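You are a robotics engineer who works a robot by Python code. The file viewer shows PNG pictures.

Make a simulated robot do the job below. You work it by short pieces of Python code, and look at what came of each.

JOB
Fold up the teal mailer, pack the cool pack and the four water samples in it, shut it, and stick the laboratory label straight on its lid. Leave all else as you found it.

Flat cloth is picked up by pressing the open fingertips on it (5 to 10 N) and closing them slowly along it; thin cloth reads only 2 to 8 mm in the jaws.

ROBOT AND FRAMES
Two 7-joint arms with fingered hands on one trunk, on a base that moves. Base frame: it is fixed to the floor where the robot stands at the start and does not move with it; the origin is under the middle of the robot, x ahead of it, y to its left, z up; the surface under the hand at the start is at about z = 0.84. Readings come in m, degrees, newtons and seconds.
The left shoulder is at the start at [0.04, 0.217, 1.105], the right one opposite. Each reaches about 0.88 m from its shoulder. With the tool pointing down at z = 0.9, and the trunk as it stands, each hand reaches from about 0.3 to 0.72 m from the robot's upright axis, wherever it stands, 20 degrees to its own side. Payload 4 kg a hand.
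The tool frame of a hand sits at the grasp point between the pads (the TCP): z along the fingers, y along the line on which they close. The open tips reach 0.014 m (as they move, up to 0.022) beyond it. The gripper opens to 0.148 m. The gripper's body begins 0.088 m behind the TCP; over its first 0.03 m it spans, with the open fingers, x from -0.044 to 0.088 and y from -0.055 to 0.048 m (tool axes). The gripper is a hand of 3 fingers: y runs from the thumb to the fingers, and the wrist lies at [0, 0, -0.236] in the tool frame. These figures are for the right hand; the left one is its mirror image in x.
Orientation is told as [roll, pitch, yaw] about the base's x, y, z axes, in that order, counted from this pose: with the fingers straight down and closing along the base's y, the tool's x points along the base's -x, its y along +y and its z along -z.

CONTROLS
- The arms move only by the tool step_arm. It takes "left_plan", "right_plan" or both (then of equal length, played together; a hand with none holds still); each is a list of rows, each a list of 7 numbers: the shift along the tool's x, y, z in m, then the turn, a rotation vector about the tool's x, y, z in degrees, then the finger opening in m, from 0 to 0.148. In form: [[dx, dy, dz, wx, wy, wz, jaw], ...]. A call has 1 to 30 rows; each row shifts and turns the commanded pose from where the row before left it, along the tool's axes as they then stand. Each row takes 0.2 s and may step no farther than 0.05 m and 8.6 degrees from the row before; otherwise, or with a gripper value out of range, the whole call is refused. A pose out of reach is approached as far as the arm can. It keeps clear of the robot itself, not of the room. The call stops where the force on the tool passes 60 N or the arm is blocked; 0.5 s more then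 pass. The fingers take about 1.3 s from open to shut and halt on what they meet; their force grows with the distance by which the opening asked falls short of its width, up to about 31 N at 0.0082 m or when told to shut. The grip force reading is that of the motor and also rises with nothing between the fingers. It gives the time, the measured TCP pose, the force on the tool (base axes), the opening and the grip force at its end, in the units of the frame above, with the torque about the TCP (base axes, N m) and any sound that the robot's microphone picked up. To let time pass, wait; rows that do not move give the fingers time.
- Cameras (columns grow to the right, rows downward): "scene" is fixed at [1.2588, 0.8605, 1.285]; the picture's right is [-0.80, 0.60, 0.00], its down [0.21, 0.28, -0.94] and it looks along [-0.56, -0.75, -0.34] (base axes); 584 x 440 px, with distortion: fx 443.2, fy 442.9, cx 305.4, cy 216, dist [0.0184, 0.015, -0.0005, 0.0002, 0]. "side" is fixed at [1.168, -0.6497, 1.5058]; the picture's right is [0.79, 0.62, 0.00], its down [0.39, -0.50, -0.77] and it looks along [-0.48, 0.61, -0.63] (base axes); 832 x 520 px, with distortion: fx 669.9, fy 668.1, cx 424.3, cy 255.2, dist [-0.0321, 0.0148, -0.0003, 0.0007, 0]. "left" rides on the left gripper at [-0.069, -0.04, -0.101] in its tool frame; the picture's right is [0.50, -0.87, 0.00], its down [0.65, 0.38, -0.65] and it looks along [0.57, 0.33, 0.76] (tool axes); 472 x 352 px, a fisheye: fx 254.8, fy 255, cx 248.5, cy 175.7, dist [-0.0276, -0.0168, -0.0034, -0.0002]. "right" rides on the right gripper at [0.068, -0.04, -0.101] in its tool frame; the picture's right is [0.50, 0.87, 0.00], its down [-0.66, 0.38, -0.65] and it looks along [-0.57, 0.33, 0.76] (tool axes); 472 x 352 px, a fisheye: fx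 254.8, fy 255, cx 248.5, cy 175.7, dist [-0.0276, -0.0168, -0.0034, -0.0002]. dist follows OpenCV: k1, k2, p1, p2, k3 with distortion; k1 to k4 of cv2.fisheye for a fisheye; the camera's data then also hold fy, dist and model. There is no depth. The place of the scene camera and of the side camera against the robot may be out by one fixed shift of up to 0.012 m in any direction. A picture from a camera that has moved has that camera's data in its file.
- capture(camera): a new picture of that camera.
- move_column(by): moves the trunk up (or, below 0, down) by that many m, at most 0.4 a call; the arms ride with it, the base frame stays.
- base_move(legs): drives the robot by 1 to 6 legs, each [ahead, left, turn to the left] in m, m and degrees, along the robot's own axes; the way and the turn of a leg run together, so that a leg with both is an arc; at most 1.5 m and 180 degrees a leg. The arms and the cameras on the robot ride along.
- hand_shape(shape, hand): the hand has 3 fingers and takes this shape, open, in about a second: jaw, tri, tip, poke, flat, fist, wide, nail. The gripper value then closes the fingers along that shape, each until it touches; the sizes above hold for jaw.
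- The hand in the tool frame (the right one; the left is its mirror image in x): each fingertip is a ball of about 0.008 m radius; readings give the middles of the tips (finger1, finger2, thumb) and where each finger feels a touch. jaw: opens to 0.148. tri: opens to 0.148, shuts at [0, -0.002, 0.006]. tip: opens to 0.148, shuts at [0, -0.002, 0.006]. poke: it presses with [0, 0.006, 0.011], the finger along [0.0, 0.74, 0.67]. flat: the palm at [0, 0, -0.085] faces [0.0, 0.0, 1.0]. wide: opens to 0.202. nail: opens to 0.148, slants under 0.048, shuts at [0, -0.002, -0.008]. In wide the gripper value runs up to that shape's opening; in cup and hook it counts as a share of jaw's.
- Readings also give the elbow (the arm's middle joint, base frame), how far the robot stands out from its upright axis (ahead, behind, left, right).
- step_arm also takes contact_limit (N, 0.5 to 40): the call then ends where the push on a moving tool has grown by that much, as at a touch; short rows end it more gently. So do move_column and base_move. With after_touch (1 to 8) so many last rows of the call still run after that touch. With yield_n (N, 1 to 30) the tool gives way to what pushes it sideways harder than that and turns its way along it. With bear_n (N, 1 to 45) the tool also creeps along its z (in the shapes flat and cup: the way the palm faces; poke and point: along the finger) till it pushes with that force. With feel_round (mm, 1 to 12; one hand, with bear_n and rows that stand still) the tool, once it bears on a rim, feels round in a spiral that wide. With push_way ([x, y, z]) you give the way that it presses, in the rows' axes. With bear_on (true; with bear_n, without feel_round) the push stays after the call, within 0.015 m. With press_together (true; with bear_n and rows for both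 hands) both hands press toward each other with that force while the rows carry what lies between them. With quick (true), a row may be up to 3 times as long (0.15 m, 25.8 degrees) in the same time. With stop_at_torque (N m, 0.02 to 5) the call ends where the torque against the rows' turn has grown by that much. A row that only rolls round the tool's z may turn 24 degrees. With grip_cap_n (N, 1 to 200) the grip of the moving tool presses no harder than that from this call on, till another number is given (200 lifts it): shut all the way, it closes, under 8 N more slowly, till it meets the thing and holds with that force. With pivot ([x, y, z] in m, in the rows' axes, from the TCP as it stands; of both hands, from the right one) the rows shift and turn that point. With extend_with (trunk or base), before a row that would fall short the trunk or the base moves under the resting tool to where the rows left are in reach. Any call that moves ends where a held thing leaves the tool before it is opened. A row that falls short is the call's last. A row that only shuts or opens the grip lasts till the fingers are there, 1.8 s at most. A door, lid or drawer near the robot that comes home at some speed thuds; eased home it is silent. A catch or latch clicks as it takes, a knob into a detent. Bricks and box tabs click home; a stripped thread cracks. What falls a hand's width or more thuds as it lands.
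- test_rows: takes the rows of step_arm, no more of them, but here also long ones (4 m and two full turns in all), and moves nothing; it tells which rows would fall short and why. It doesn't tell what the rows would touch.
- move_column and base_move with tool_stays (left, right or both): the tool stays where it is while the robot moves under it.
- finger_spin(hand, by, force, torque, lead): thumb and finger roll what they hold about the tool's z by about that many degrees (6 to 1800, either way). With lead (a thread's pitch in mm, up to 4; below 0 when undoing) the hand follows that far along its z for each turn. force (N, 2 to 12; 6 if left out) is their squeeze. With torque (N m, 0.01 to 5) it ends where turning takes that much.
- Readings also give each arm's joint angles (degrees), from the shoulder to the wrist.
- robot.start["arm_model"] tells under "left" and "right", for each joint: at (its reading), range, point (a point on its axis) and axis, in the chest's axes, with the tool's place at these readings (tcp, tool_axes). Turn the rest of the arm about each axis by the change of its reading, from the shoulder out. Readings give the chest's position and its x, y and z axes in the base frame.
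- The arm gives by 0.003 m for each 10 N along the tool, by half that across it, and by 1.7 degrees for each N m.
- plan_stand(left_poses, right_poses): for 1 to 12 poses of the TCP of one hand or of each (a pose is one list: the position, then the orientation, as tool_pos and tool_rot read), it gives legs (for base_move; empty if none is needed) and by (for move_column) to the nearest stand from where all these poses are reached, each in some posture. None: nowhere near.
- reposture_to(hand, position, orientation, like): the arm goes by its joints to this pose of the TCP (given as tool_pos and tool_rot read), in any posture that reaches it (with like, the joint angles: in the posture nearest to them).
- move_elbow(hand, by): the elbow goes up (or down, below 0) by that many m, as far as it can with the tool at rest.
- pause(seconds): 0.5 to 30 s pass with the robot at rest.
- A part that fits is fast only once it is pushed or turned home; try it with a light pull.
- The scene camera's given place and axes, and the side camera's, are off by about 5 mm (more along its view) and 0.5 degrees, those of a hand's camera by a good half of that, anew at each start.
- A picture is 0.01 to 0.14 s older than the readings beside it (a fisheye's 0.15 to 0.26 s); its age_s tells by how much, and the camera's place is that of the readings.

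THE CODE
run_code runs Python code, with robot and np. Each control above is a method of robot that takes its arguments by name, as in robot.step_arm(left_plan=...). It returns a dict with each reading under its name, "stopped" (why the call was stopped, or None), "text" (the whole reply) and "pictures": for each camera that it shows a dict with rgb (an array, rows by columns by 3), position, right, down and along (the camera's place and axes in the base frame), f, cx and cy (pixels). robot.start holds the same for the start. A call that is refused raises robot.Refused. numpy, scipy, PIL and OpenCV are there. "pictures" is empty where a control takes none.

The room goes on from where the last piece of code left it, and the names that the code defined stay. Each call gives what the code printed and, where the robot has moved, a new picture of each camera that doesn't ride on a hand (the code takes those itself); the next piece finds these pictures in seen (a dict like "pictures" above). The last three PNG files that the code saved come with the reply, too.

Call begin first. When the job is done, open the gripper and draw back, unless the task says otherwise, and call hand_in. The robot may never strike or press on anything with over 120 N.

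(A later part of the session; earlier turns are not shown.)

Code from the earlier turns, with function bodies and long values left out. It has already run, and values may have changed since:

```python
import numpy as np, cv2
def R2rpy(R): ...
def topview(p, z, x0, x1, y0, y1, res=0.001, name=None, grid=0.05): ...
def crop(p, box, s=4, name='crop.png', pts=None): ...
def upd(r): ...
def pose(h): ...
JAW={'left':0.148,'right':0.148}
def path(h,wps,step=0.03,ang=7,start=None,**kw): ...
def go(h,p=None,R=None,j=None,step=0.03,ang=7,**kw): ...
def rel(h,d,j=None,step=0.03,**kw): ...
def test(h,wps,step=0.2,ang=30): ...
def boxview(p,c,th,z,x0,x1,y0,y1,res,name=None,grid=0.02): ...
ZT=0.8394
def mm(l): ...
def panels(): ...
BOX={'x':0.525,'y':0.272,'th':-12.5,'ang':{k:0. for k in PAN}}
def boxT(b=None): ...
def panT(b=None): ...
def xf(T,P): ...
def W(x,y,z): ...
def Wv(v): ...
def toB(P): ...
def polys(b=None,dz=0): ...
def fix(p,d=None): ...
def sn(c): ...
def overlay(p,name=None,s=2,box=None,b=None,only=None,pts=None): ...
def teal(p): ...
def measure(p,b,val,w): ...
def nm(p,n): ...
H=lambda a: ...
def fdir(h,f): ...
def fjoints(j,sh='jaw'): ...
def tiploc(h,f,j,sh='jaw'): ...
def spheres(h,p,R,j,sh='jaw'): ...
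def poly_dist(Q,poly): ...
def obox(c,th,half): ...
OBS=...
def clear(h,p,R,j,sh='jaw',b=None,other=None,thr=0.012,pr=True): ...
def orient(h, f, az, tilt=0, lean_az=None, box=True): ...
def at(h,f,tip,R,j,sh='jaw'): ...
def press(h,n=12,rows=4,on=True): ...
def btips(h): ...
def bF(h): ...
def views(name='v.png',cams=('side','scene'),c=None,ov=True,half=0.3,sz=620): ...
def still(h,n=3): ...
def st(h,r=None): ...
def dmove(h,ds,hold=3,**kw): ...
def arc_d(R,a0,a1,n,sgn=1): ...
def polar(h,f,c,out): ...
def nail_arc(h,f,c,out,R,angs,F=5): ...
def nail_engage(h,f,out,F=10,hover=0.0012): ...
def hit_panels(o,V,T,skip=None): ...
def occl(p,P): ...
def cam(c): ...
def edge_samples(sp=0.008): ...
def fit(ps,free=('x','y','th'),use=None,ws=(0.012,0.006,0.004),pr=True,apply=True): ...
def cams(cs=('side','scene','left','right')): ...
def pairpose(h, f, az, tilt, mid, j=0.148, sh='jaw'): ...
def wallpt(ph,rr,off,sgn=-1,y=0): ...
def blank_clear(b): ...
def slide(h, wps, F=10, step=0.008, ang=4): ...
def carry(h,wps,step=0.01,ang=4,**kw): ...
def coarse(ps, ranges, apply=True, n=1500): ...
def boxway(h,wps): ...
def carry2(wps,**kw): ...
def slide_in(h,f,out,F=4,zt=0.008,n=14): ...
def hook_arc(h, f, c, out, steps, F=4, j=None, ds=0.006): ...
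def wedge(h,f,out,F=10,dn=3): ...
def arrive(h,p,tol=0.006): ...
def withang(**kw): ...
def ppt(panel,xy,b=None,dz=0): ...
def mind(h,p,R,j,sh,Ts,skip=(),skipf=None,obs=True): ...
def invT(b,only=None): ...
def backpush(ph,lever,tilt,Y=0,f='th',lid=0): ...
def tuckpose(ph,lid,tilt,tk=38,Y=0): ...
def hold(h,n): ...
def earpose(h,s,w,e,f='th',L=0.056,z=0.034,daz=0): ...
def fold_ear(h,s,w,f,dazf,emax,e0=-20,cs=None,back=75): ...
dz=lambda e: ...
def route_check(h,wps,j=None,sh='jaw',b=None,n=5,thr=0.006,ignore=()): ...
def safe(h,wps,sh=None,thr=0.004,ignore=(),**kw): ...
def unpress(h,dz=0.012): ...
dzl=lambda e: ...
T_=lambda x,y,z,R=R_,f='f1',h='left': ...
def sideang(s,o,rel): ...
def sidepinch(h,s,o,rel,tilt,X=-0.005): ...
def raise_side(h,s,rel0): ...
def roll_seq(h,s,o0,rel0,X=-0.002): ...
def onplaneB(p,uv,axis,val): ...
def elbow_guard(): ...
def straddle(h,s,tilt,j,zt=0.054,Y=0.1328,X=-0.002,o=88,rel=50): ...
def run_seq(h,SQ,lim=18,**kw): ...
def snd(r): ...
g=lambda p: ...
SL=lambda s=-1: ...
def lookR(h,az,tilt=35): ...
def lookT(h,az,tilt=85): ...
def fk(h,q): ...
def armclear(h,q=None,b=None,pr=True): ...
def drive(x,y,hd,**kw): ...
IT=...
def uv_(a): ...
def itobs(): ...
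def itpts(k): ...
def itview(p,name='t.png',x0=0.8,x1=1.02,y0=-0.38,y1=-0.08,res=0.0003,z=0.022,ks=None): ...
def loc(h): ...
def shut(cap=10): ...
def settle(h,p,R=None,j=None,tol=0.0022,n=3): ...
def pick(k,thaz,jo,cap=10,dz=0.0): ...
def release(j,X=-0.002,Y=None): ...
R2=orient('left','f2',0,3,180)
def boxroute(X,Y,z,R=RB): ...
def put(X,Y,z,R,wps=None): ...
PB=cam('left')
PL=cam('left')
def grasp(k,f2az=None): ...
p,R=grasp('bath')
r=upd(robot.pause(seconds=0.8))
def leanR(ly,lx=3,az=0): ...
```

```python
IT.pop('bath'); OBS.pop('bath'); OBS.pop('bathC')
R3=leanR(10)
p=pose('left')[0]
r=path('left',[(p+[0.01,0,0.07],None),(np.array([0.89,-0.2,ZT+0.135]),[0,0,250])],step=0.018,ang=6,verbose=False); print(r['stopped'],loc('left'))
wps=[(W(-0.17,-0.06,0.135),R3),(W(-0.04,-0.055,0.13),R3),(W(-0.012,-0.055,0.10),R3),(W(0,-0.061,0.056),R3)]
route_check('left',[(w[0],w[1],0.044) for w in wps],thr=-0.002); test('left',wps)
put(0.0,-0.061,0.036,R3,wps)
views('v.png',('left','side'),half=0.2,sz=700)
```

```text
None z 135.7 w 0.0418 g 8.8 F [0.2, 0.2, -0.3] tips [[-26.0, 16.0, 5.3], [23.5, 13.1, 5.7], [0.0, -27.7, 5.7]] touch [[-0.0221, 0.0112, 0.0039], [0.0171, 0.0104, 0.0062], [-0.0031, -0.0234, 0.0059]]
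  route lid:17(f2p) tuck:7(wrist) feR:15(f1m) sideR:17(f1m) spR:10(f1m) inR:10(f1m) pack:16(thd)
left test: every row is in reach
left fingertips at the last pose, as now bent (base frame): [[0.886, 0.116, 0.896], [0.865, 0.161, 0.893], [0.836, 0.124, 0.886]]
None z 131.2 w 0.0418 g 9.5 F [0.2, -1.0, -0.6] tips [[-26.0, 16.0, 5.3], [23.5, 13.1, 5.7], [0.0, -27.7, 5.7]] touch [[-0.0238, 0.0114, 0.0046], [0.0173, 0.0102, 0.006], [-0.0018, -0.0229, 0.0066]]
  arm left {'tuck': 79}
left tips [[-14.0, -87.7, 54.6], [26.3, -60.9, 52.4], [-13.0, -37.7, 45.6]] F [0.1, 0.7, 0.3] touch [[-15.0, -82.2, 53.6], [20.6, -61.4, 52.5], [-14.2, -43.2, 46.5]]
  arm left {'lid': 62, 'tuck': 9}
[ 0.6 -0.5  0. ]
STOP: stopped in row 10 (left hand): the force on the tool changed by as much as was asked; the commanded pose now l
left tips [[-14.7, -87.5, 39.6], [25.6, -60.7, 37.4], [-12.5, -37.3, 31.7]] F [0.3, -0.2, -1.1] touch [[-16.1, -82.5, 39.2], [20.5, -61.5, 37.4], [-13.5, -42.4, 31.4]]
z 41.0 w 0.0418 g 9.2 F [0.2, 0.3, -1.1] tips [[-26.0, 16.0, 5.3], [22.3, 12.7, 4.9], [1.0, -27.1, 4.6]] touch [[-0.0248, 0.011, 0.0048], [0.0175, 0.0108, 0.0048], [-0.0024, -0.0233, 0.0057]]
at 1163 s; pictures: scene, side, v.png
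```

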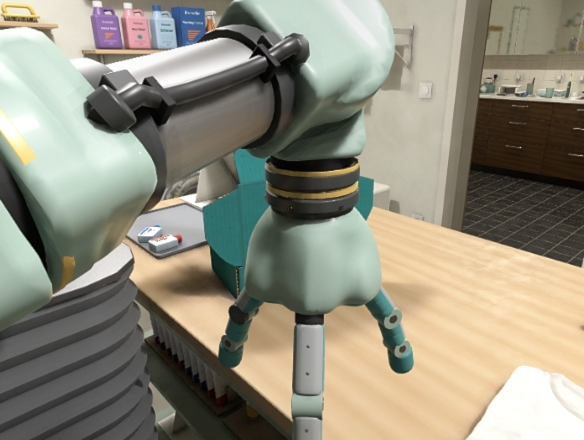

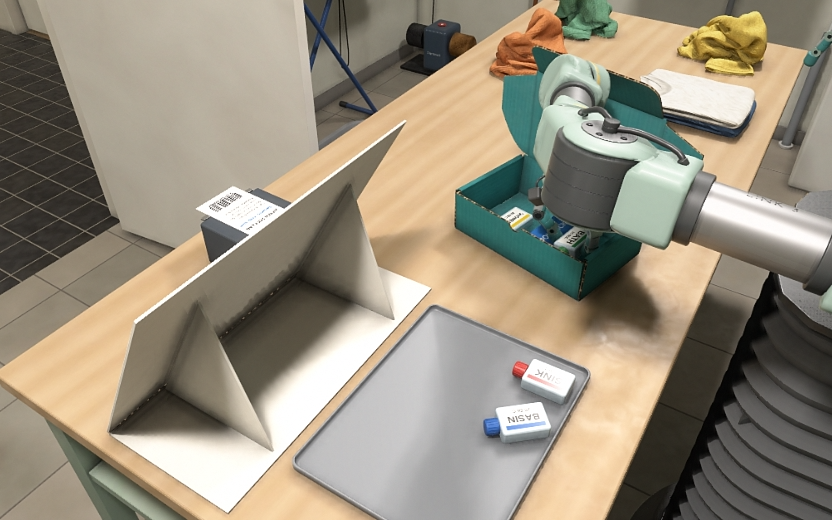

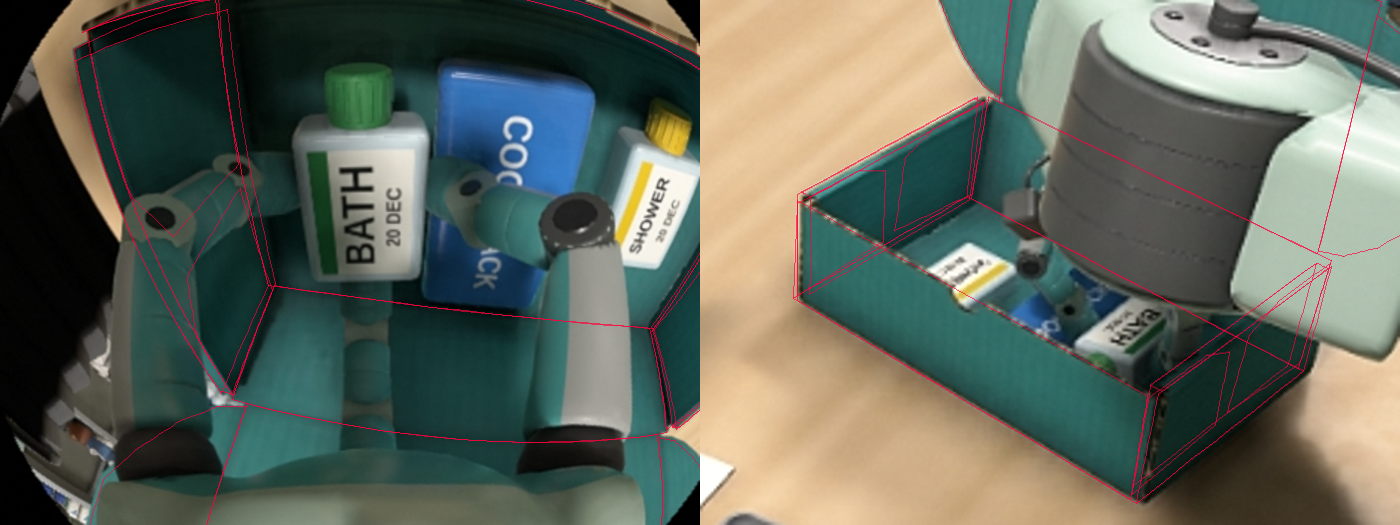

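```python
r=rel('left',Wv([0,-0.008,0]),step=0.002,verbose=False,contact_limit=2.0); st('left',r)
r=rel('left',[0,0,-0.016],step=0.002,verbose=False,contact_limit=2.5); st('left',r); print(loc('left'))
b=toB(pose('left')[0])[0]
r=upd(robot.step_arm(left_plan=[[0,0,0,0,0,0,0.05]])); JAW['left']=0.05; print('open',loc('left'),r.get('heard'))
r=path('left',[(W(b[0],b[1]+0.004,b[2]+0.025),None),(W(-0.008,b[1]+0.012,0.10),None),(W(-0.03,b[1]+0.012,0.125),None),(W(-0.13,b[1],0.15),None)],step=0.012,verbose=False); print(r['stopped'],r.get('heard'))
r=go('left',W(-0.10,-0.01,0.17),orient('left','f2',0),0.148,verbose=False); still('left',2); PB=cam('left'); fit([PB],('x','y','th')); overlay(PB,'a.png',2)
safe('left',[([0.93,-0.10,ZT+0.13],[0,0,270],0.13),([0.95,-0.175,ZT+0.075],[0,0,259.5],0.13)]); still('left',2); PL=cam('left'); itview(PL,x0=0.88,x1=1.03,y0=-0.27,y1=-0.07,z=0.024,res=0.0002); crop(PL,(0,0,472,352),2,'z.png');
```

```text
left tips [[-14.7, -95.7, 39.9], [25.6, -69.0, 37.7], [-12.5, -45.5, 32.0]] F [0.0, 0.5, -0.5] touch [[-14.4, -90.5, 40.3], [19.4, -69.8, 37.7], [-12.9, -51.5, 32.6]]
STOP: stopped in row 5 (left hand): the force on the tool changed by as much as was asked; the commanded pose now li
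left tips [[-13.4, -96.5, 36.3], [26.9, -69.7, 34.1], [-11.2, -46.3, 28.4]] F [-0.1, 0.5, -1.2] touch [[-13.3, -90.5, 35.5], [21.9, -70.9, 33.7], [-13.0, -51.6, 29.0]]
z 37.7 w 0.0432 g 9.0 F [-0.5, 0.0, -1.2] tips [[-26.0, 16.0, 5.3], [22.3, 12.7, 4.9], [1.0, -27.1, 4.6]] touch [[-0.023, 0.0108, 0.0051], [0.0174, 0.0111, 0.0053], [-0.0032, -0.0233, 0.0049]]
open z 37.8 w 0.0509 g 0.0 F [-1.0, 1.3, 1.3] tips [[-29.0, 18.8, 4.9], [24.7, 14.9, 5.8], [0.5, -30.6, 5.1]] touch [[-0.0524, 0.0354, -0.0293], None, [0.0055, -0.0367, 0.0088]] None
None None
fit {'x': (0.8027, 0.0002), 'y': (0.1405, 0.0001), 'th': (82.6, 0.1)} n [165] med 0.23
  route
at 1178 s; pictures: scene, side, a.png, t.png, z.png
```

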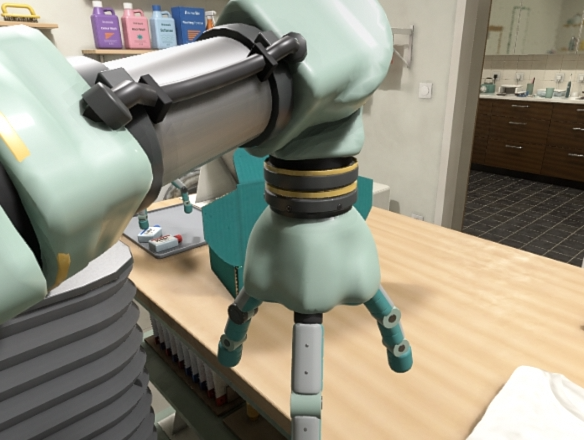

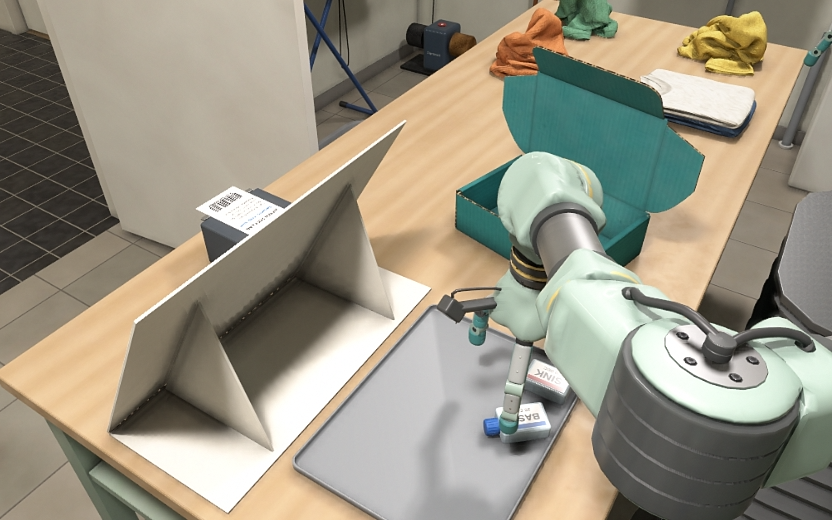

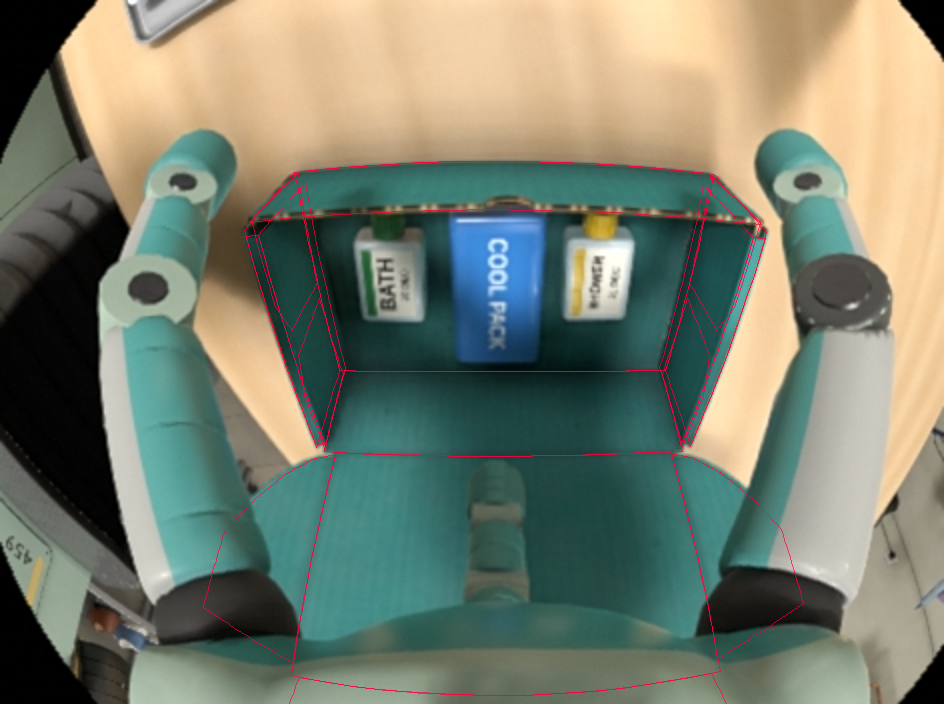

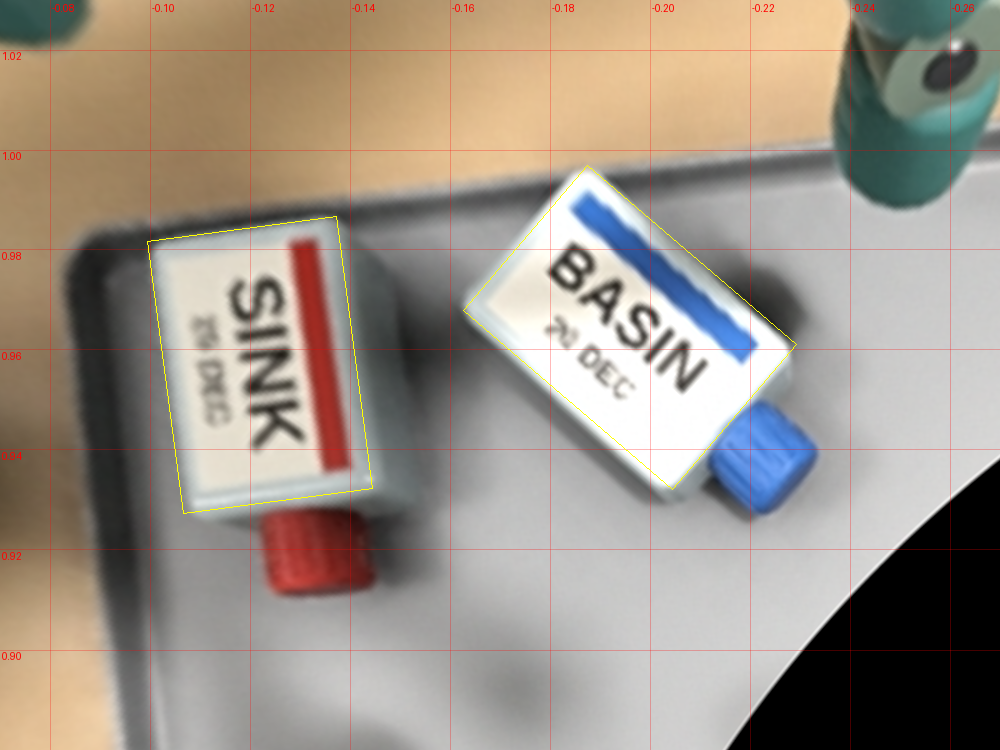

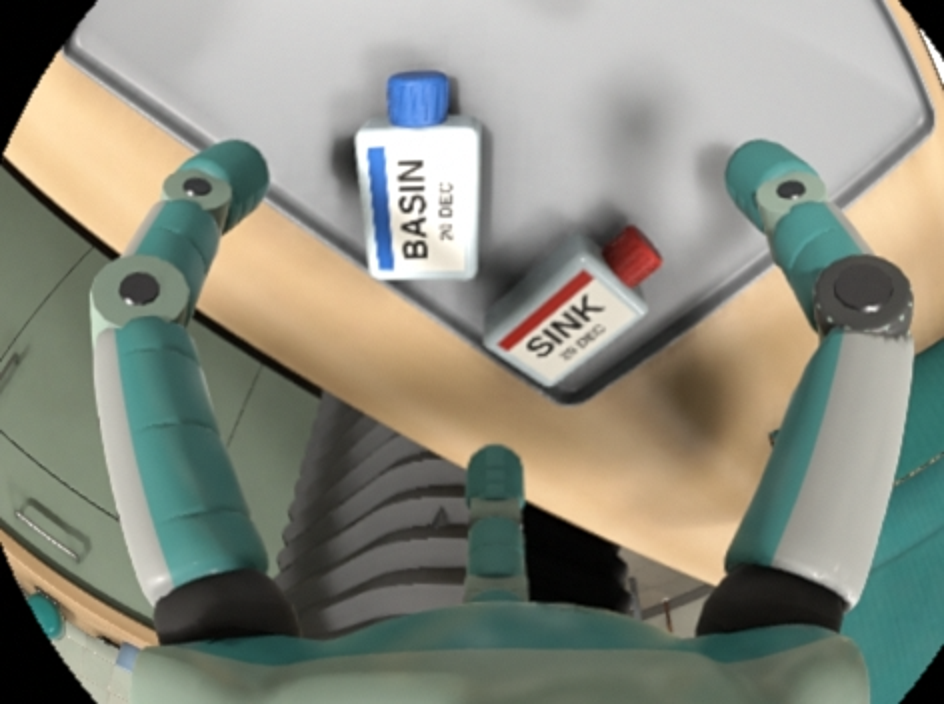

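```python
PB_=topview(PB,ZT+0.023,0.66,0.95,0.03,0.25,0.0004,'t.png',grid=0)
OBS['bathB']=obox(W(-0.012,-0.072,0.0135),BOX['th'],[0.027,0.019,0.0105]); OBS['pack']=obox(W(0,-0.009,0.0125),BOX['th'],[0.053,0.0265,0.0095])
pick('basin',None,0.066,dz=0.0045)
shut(9)
r=rel('left',[0,0,0.025],step=0.006,verbose=False); r=upd(robot.pause(seconds=0.8)); print(loc('left'),r.get('left_mean force'))
views('v.png',('left','side'),c=pose('left')[0],half=0.15,ov=False,sz=700)
for X,lx in ((0.022,8),(0.026,10),(0.03,12),(-0.03,0),(-0.035,0),(-0.035,-4)):
    print(X,lx,end=''); clear('left',W(X,-0.017,0.045),orient('left','f2',-90,lx,180),0.052)
```

```text
clear table:10(f1d) basin:8(f1d)
err [-0.2  1.5  1.1]
down None z 26.0 w 0.0660 g 0.1 F [-0.3, 0.7, -0.5] tips [[-36.4, 19.7, 6.1], [35.1, 20.2, 6.2], [0.3, -40.6, 6.0]] touch [[-0.0524, 0.0354, -0.0293], None, [0.0055, -0.0367, 0.0088]] [ 0.9 -2.3  5.5]
shut z 25.5 w 0.0458 g 9.5 F [0.0, 0.5, 1.4] tips [[-26.2, 15.5, 4.2], [25.3, 13.5, 5.0], [0.0, -29.1, 5.0]] touch [[-0.0227, 0.0101, 0.005], [0.0201, 0.0112, 0.0052], [-0.0034, -0.0239, 0.0046]]
z 50.6 w 0.0450 g 8.7 F [-0.4, 0.4, -0.3] tips [[-26.2, 15.5, 4.2], [23.7, 14.0, 4.8], [0.0, -29.1, 5.0]] touch [[-0.0229, 0.0098, 0.0052], [0.019, 0.011, 0.0055], [-0.0031, -0.0241, 0.0047]] [0.06, 0.18, -0.27]
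0.022 8  clear back:12(thm) lid:5(thp) tuck:6(wrist) pack:4(f1d) bathB:8(f2d)
0.026 10  clear back:10(thm) lid:3(thp) tuck:10(wrist) pack:3(f1d) bathB:11(f2d)
0.03 12  clear back:7(thm) lid:1(thp) pack:2(f1d)
-0.03 0  clear front:-4(f1m) pack:8(thd) bathB:6(f2d)
-0.035 0  clear front:-8(f1m) pack:8(thd) bathB:6(f2d)
-0.035 -4  clear front:-6(f1m) pack:6(thd) bathB:6(f2d)
at 1185 s; pictures: scene, side, t.png, v.png
```

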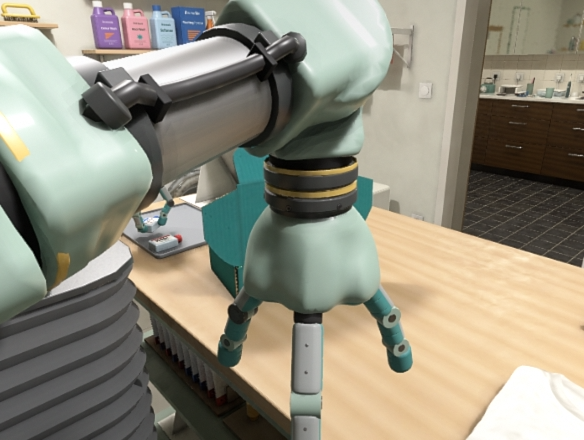

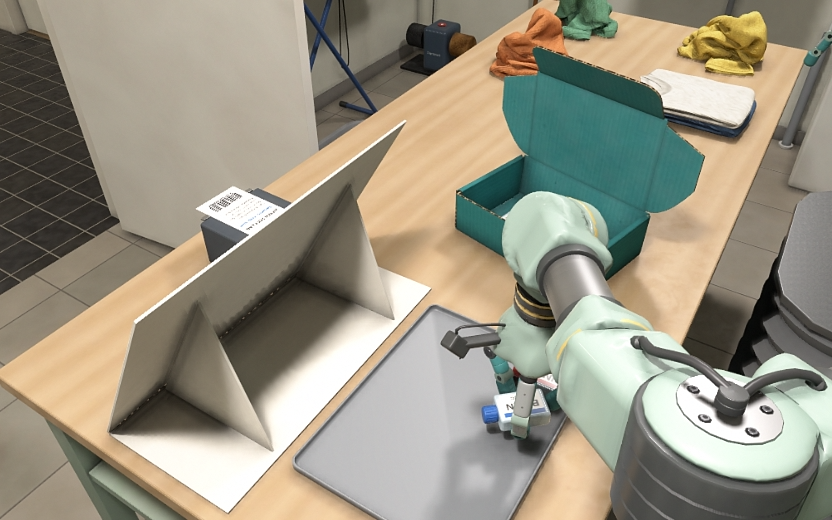

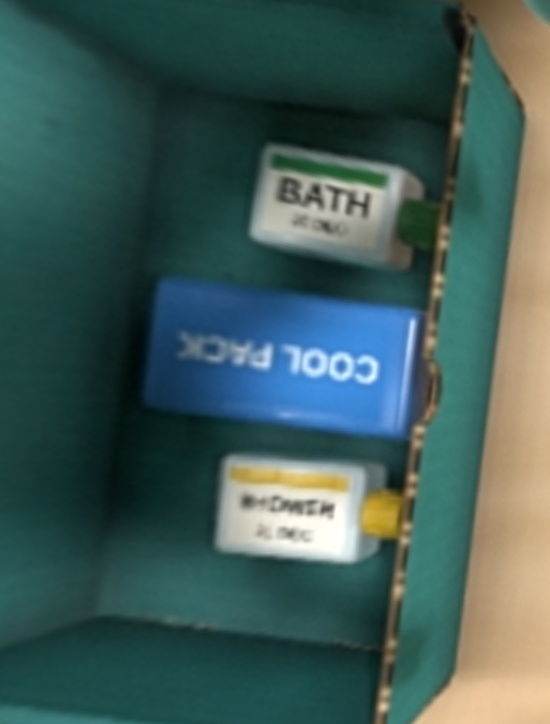

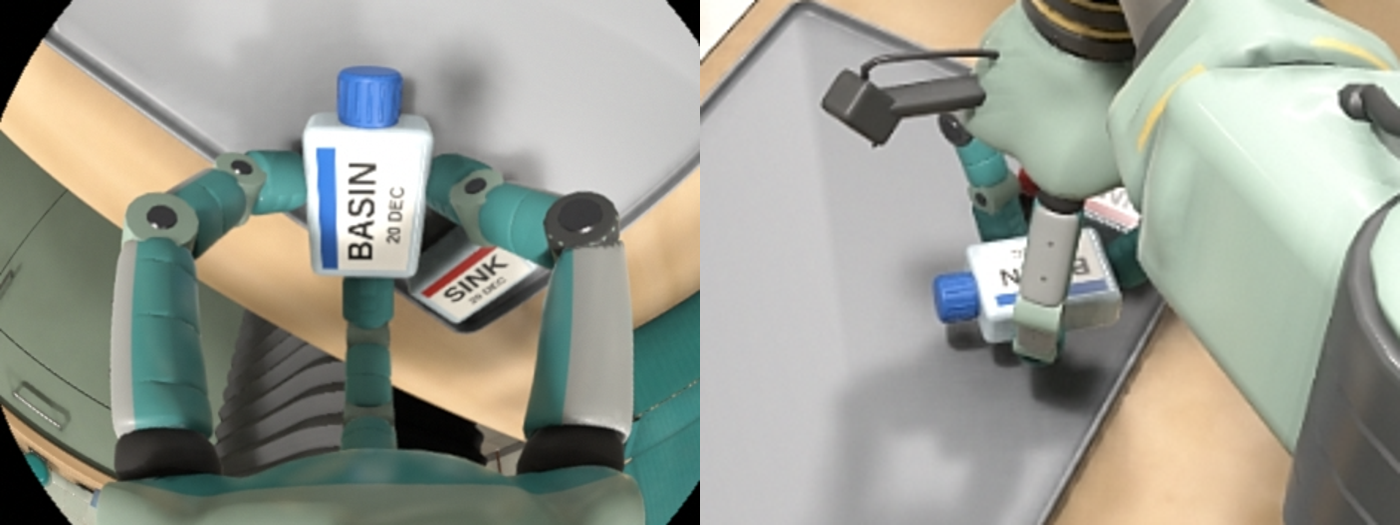

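```python
IT.pop('basin'); OBS.pop('basin'); OBS.pop('basinC')
R4=orient('left','f2',-90,11,180); R4a=orient('left','f2',-90,6,180)
r=rel('left',[-0.01,0,0.08],step=0.018,verbose=False)
wps=[(W(-0.17,-0.05,0.135),R4a),(W(-0.03,-0.017,0.13),R4a),(W(0.0,-0.017,0.105),R4),(W(0.027,-0.017,0.07),R4)]
route_check('left',[(w[0],w[1],0.045) for w in wps],thr=0.0); test('left',wps)
put(0.027,-0.017,0.047,R4,wps)
views('v.png',('left','side'),half=0.2,sz=700)
```

```text
route back:19(thm) lid:4(thp) tuck:16(wrist)
left test: every row is in reach
left fingertips at the last pose, as now bent (base frame): [[0.805, 0.142, 0.899], [0.851, 0.162, 0.903], [0.812, 0.192, 0.908]]
None z 129.0 w 0.0453 g 8.8 F [-0.9, -0.1, -0.7] tips [[-26.2, 15.5, 4.2], [24.3, 14.5, 5.6], [0.0, -29.1, 5.0]] touch [[-0.0228, 0.0098, 0.005], [0.0192, 0.0097, 0.0046], [-0.0038, -0.0242, 0.0052]]
  arm left {}
left tips [[2.2, -0.4, 59.4], [26.1, -44.6, 63.3], [51.2, -1.8, 68.6]] F [0.4, -0.9, -0.5] touch [[6.8, -2.2, 59.6], [27.8, -37.5, 64.1], [46.2, -0.8, 68.1]]
  arm left {'lid': 76, 'tuck': 20}
[ 0.2 -0.1  2. ]
STOP: stopped in row 14 (left hand): the force on the tool changed by as much as was asked; the commanded pose now l
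left tips [[3.9, 0.6, 35.8], [29.9, -42.5, 40.3], [52.9, -0.3, 44.9]] F [0.5, 0.4, -0.4] touch [[8.3, -0.3, 36.1], [29.6, -37.1, 40.4], [48.3, 0.6, 44.1]]
z 45.1 w 0.0449 g 8.9 F [-0.3, 0.5, -0.4] tips [[-26.1, 13.4, 4.8], [24.4, 12.6, 5.1], [0.0, -29.1, 5.0]] touch [[-0.0232, 0.0101, 0.0053], [0.0196, 0.0101, 0.005], [-0.0032, -0.0255, 0.0049]]
at 1199 s; pictures: scene, side, v.png
```

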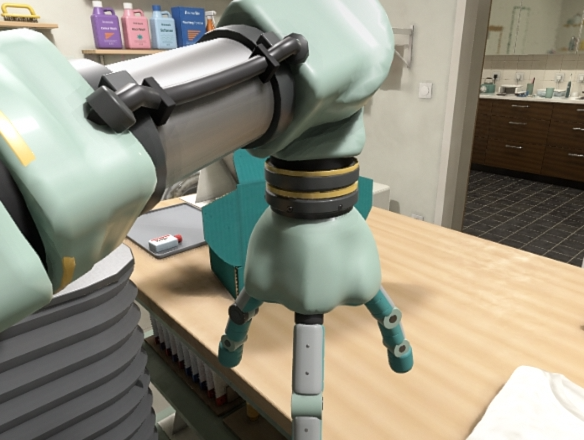

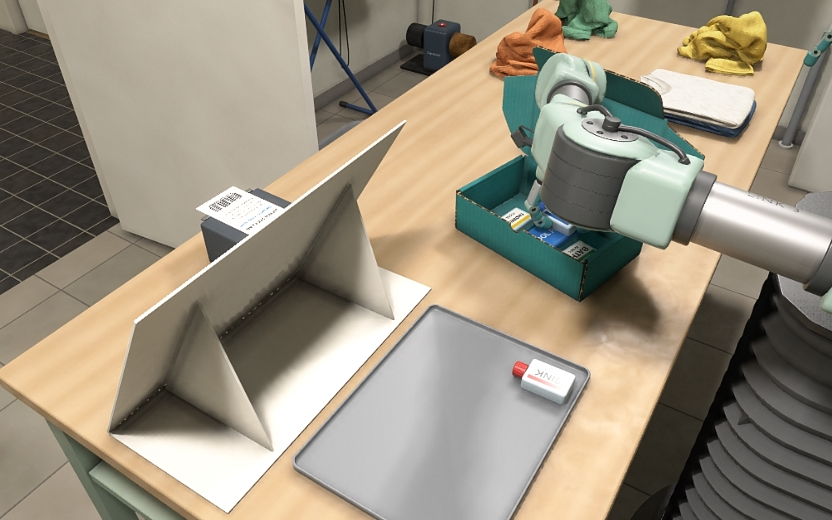

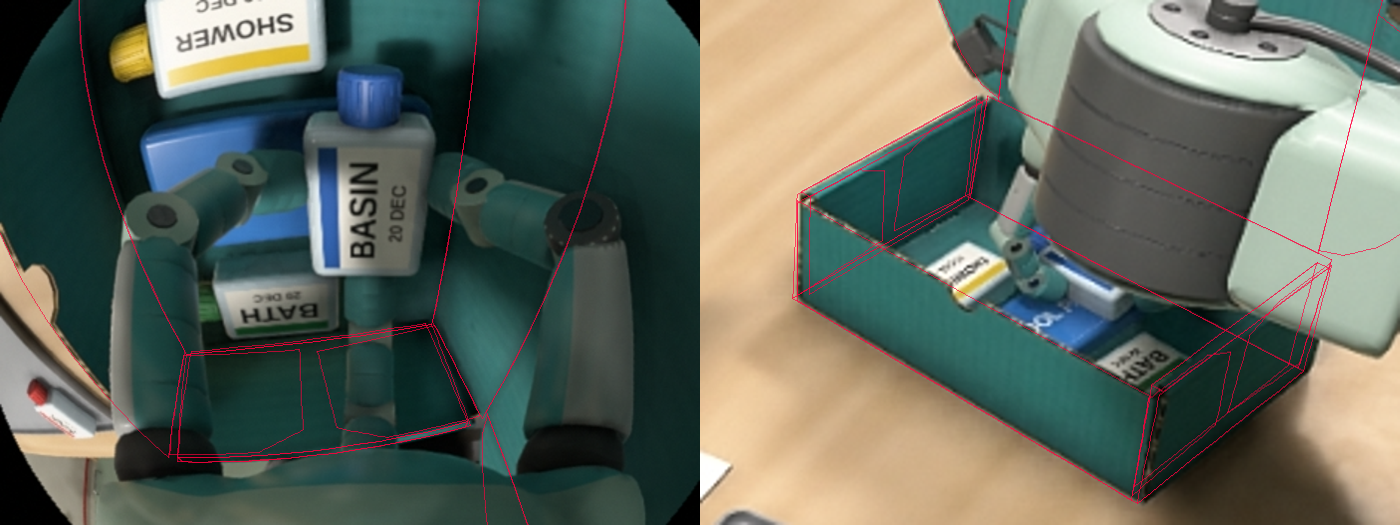

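```python
b=toB(pose('left')[0])[0]
r=upd(robot.step_arm(left_plan=[[0,0,0,0,0,0,0.053]])); JAW['left']=0.053; print('open',loc('left'),r.get('heard'))
r=path('left',[(W(b[0]-0.003,b[1],b[2]+0.02),None),(W(b[0]-0.012,b[1],b[2]+0.04),None),(W(-0.005,b[1],0.11),R4a),(W(-0.03,b[1],0.13),R4a),(W(-0.12,b[1],0.15),R4a)],step=0.01,verbose=False); print(r['stopped'],r.get('heard'))
r=go('left',W(-0.12,-0.01,0.17),orient('left','f2',-20),0.12,verbose=False); still('left',2); PB=cam('left'); fit([PB],('x','y','th')); overlay(PB,'a.png',2)
p,R=grasp('sink')
safe('left',[(p+[-0.02,0.02,0.12],R,0.1),(p+[0,0,0.05],R,0.09)]); settle('left',p+[0,0,0.05],R); still('left',2); PL=cam('left'); itview(PL,x0=0.88,x1=1.03,y0=-0.2,y1=-0.06,z=0.024,res=0.00025);
```

```text
open z 44.7 w 0.0526 g 0.2 F [-0.1, 0.0, -0.1] tips [[-30.4, 16.9, 5.7], [29.9, 16.4, 6.2], [-0.7, -34.2, 5.6]] touch [[-0.0232, 0.0101, 0.0053], [0.0196, 0.0101, 0.005], [-0.0032, -0.0255, 0.0049]] None
None None
fit {'x': (0.8014, 0.0002), 'y': (0.1409, 0.0001), 'th': (82.7, 0.1)} n [137] med 0.2
  route
at 1213 s; pictures: scene, side, a.png, t.png
```

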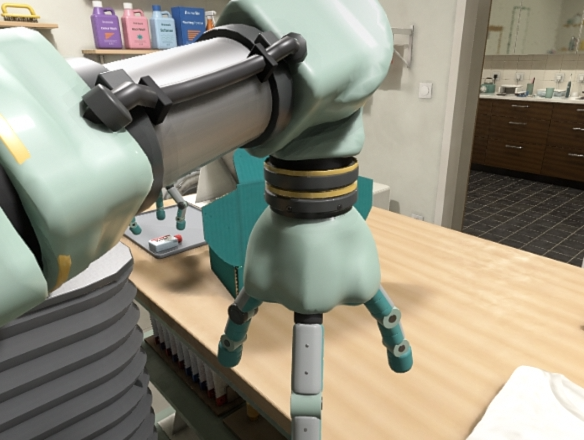

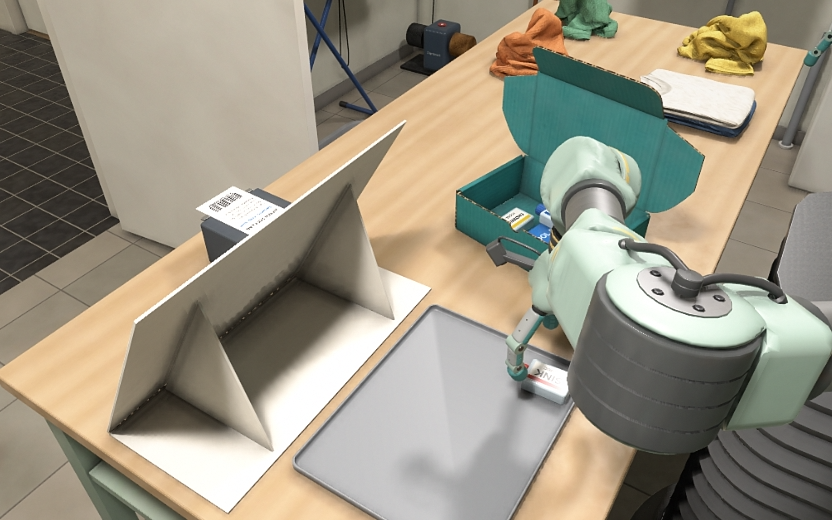

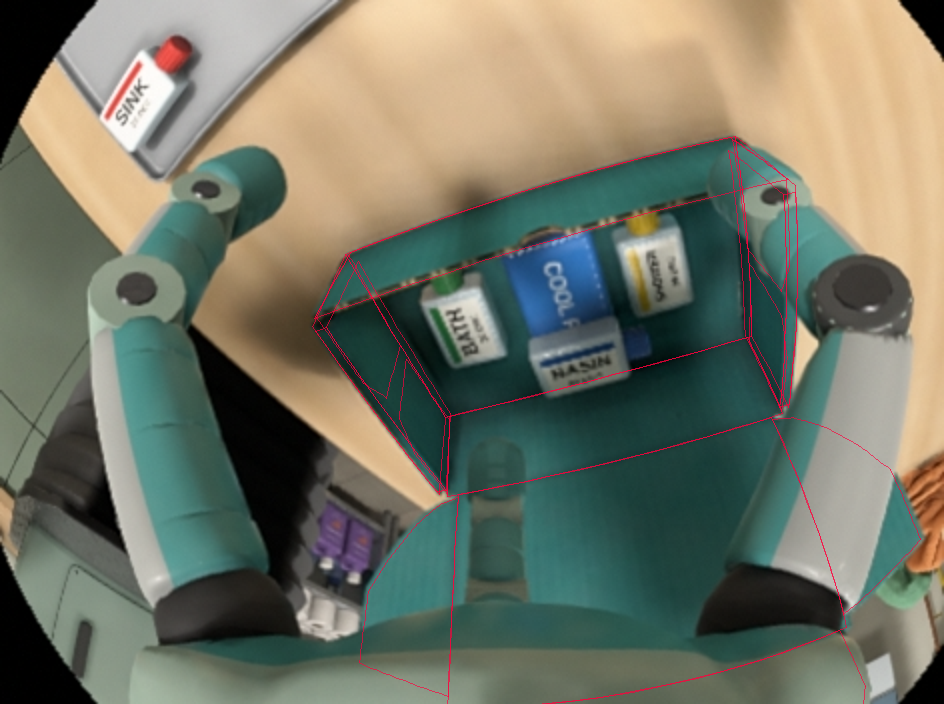

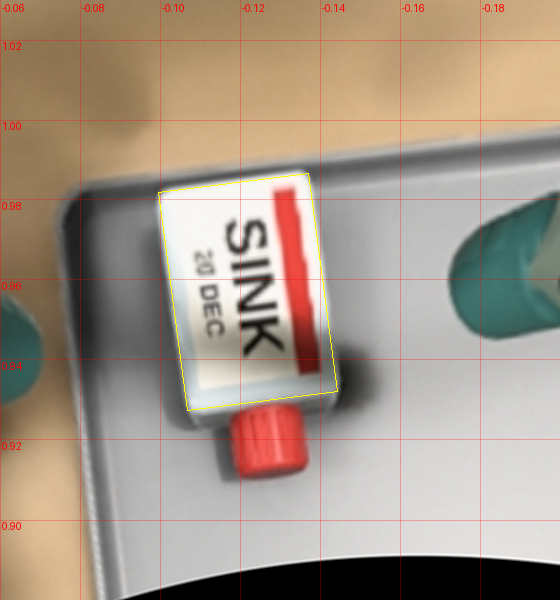

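```python
pick('sink',None,0.062,dz=0.0045)
shut(9)
r=rel('left',[0,0,0.025],step=0.006,verbose=False); r=upd(robot.pause(seconds=0.8)); print(loc('left'),r.get('left_mean force'))
views('v.png',('left','scene'),c=pose('left')[0],half=0.15,ov=False,sz=700)
for q in ((530,350),(622,331),(630,376),(543,392)): print(onplaneB(PB,(q[0]/2-.5,q[1]/2-.5),2,0.043))
```

```text
clear table:10(f1d) sink:6(thd)
err [-0.3  1.4 -0.1]
down None z 26.8 w 0.0607 g 0.0 F [0.4, -0.5, 0.6] tips [[-34.0, 19.6, 6.1], [34.4, 20.2, 6.7], [0.2, -39.4, 6.0]] touch [None, [0.0326, 0.0188, 0.0134], None] [-1.3 -0.7  6.3]
shut z 26.5 w 0.0446 g 8.4 F [-0.5, 0.1, 0.6] tips [[-24.4, 15.9, 5.2], [26.6, 15.7, 4.5], [-0.2, -28.9, 6.8]] touch [[-0.0216, 0.011, 0.0061], [0.0221, 0.013, 0.0063], [-0.0035, -0.0246, 0.0061]]
z 50.2 w 0.0447 g 9.4 F [-0.9, 0.6, -0.3] tips [[-26.3, 14.0, 5.9], [26.4, 15.2, 4.1], [-0.2, -28.9, 6.8]] touch [[-0.0229, 0.0104, 0.0063], [0.0207, 0.0113, 0.0055], [-0.0026, -0.0248, 0.0053]] [-0.11, -0.17, -0.55]
[[ 0.0001 -0.0307  0.043 ]]
[[0.0046 0.0247 0.043 ]]
[[0.0426 0.023  0.043 ]]
[[ 0.0368 -0.0335  0.043 ]]
at 1220 s; pictures: scene, side, v.png
```

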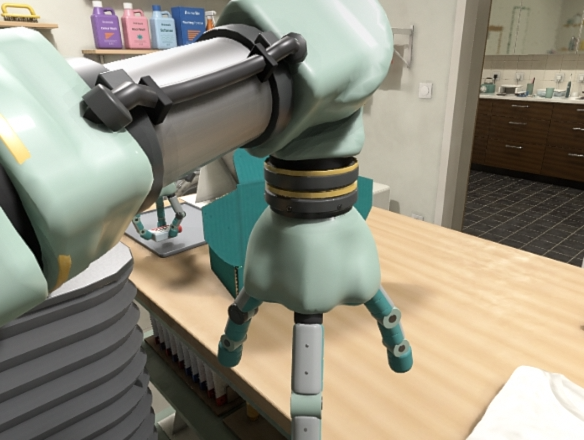

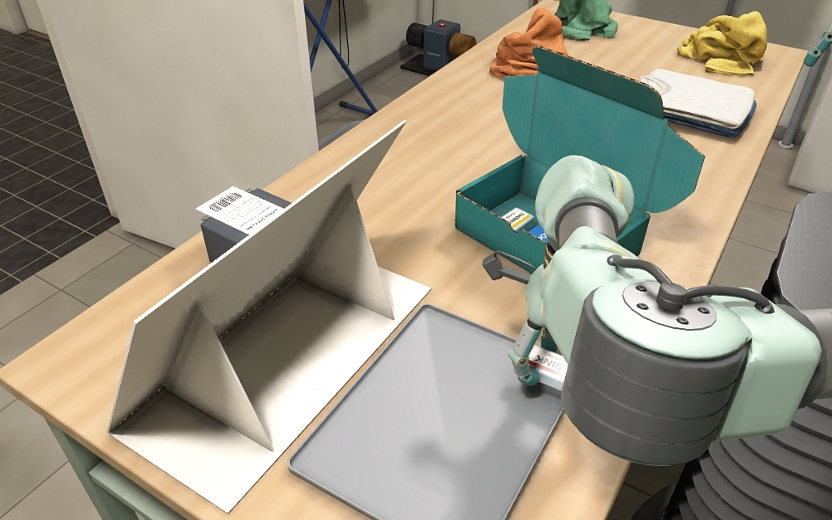

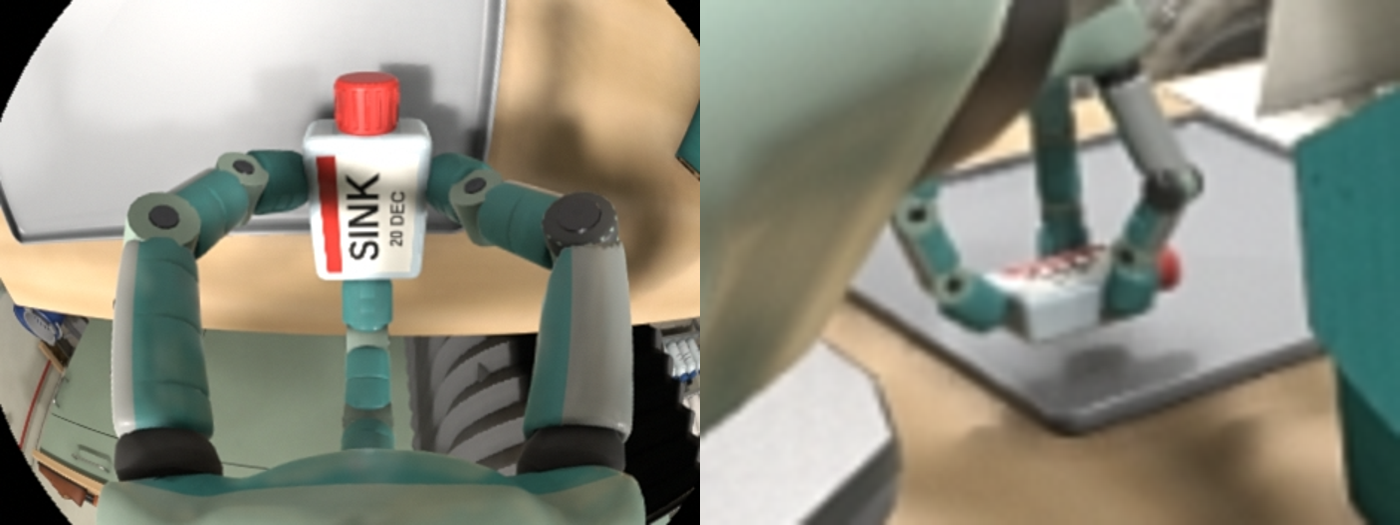

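```python
IT.pop('sink'); OBS.pop('sink'); OBS.pop('sinkC')
OBS['basinB']=obox(W(0.023,-0.005,0.032),BOX['th'],[0.019,0.027,0.0105])
for X in (-0.026,-0.03,-0.034):
  for lx in (0,-4):
    for z in np.arange(0.044,0.07,0.002):
        o=clear('left',W(X,-0.017,z),orient('left','f2',-90,lx,180),0.05,pr=False)
        if min(o[k][0] for k in('front','basinB','pack'))>-0.001 and o['tuck'][0]>0.004: print(X,lx,round(z,3)); break
R5=orient('left','f2',-90,0)
r=rel('left',[-0.01,0,0.08],step=0.018,verbose=False)
wps=[(W(-0.17,-0.05,0.135),R5),(W(-0.035,-0.017,0.13),R5),(W(-0.025,-0.017,0.105),R5),(W(-0.029,-0.017,0.074),R5)]
route_check('left',[(w[0],w[1],0.045) for w in wps],thr=0.0)
put(-0.029,-0.017,0.054,R5,wps)
views('v.png',('left','side'),half=0.2,sz=700)
```

```text
-0.026 0 0.058
-0.026 -4 0.06
-0.03 0 0.056
-0.03 -4 0.056
-0.034 0 0.062
-0.034 -4 0.056
  route front:11(f1m) basinB:18(thd)
None z 130.5 w 0.0452 g 9.1 F [-0.7, 0.4, -1.0] tips [[-27.0, 15.3, 6.2], [27.1, 15.0, 5.2], [-0.2, -28.9, 6.8]] touch [[-0.0234, 0.0098, 0.0061], [0.0205, 0.0118, 0.005], [-0.0032, -0.0244, 0.006]]
  arm left {'tuck': 65}
left tips [[-57.1, -2.9, 66.1], [-29.9, -49.6, 66.7], [-5.4, -3.8, 65.4]] F [0.8, 0.4, -0.2] touch [[-51.1, -3.5, 65.8], [-30.3, -42.0, 66.3], [-10.8, -3.3, 66.2]]
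  arm left {'tuck': 32}
[1.8 0.3 0.2]
STOP: stopped in row 15 (left hand): the force on the tool changed by as much as was asked; the commanded pose now l
left tips [[-54.3, 0.6, 42.4], [-29.3, -46.0, 41.6], [-4.4, -0.5, 41.2]] F [0.1, -0.1, -0.9] touch [[-48.9, 0.2, 42.7], [-29.2, -38.4, 41.7], [-10.1, -0.4, 42.2]]
z 47.9 w 0.0443 g 9.3 F [0.1, 0.1, -0.9] tips [[-25.9, 13.9, 5.7], [27.0, 15.3, 6.0], [-0.2, -28.9, 6.8]] touch [[-0.0229, 0.0094, 0.0054], [0.0204, 0.0114, 0.006], [-0.0031, -0.024, 0.0058]]
at 1233 s; pictures: scene, side, v.png
```

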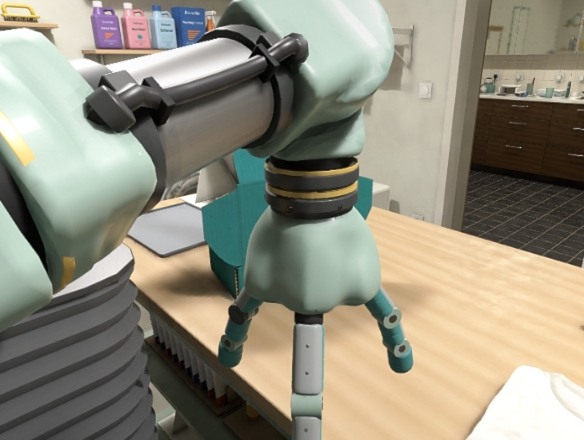

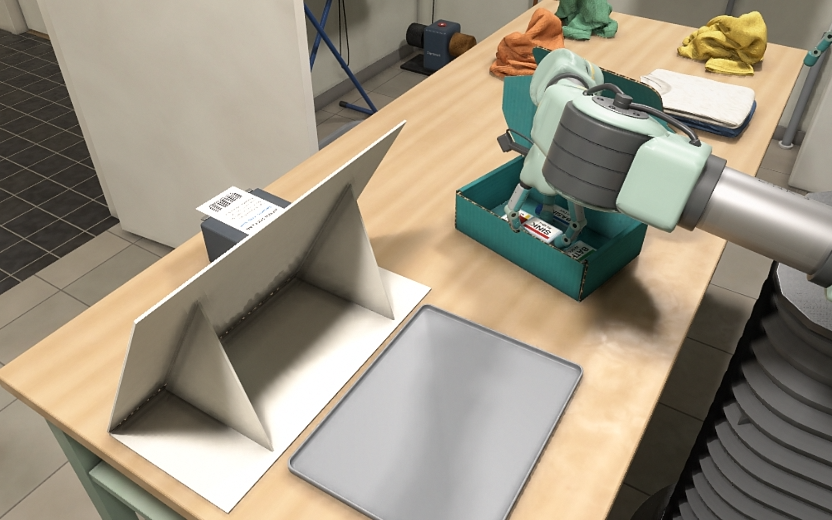

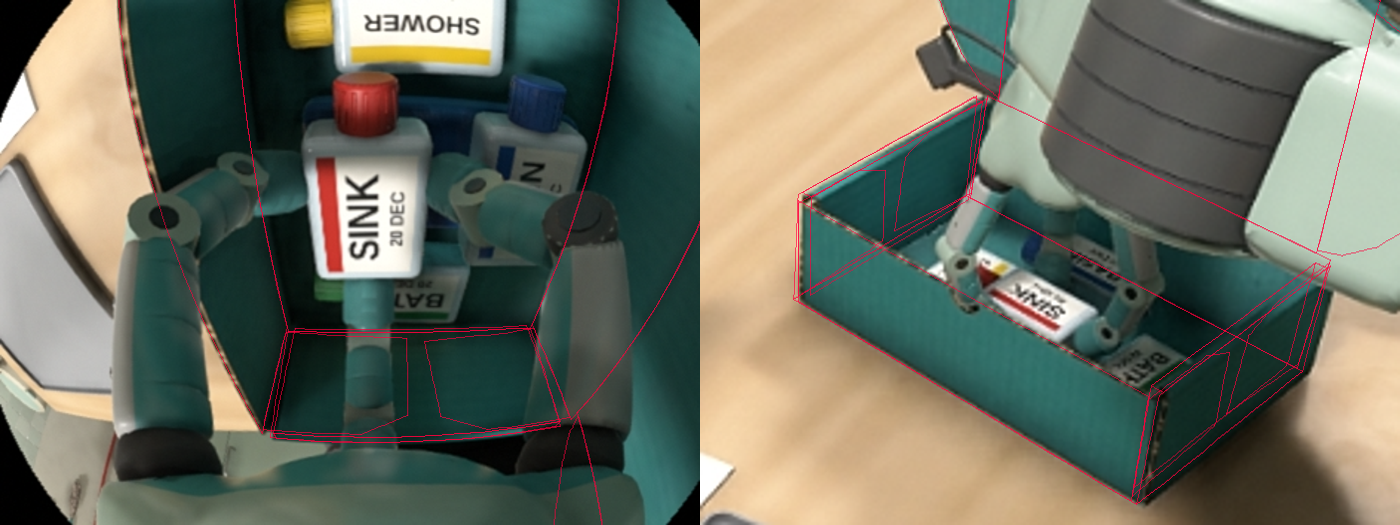

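```python
b=toB(pose('left')[0])[0]
r=upd(robot.step_arm(left_plan=[[0,0,0,0,0,0,0.051]])); JAW['left']=0.051; print('open',loc('left'),r.get('heard'))
r=path('left',[(W(b[0],b[1],b[2]+0.025),None),(W(-0.028,b[1],0.11),None),(W(-0.04,b[1],0.14),None),(W(-0.08,b[1],0.16),None)],step=0.01,verbose=False); print(r['stopped'],r.get('heard'))
r=go('left',W(-0.06,-0.01,0.17),orient('left','f2',0),0.148,verbose=False); still('left',2); PB=cam('left'); fit([PB],('x','y','th')); overlay(PB,'a.png',2.2)
fit([cam('side')],('x','y','th'),apply=False);
```

```text
open z 48.2 w 0.0485 g 0.1 F [0.4, 1.2, 0.3] tips [[-28.2, 16.4, 5.7], [29.7, 16.8, 5.7], [0.2, -32.0, 5.7]] touch [[-0.0502, 0.0336, -0.0259], None, [-0.0007, -0.0298, 0.0068]] None
None None
fit {'x': (0.8026, 0.0002), 'y': (0.1389, 0.0001), 'th': (82.9, 0.1)} n [132] med 0.21
fit {'x': (0.8047, 0.0002), 'y': (0.1409, 0.0002), 'th': (82.6, 0.1)} n [149] med 0.19
at 1241 s; pictures: scene, side, a.png
```

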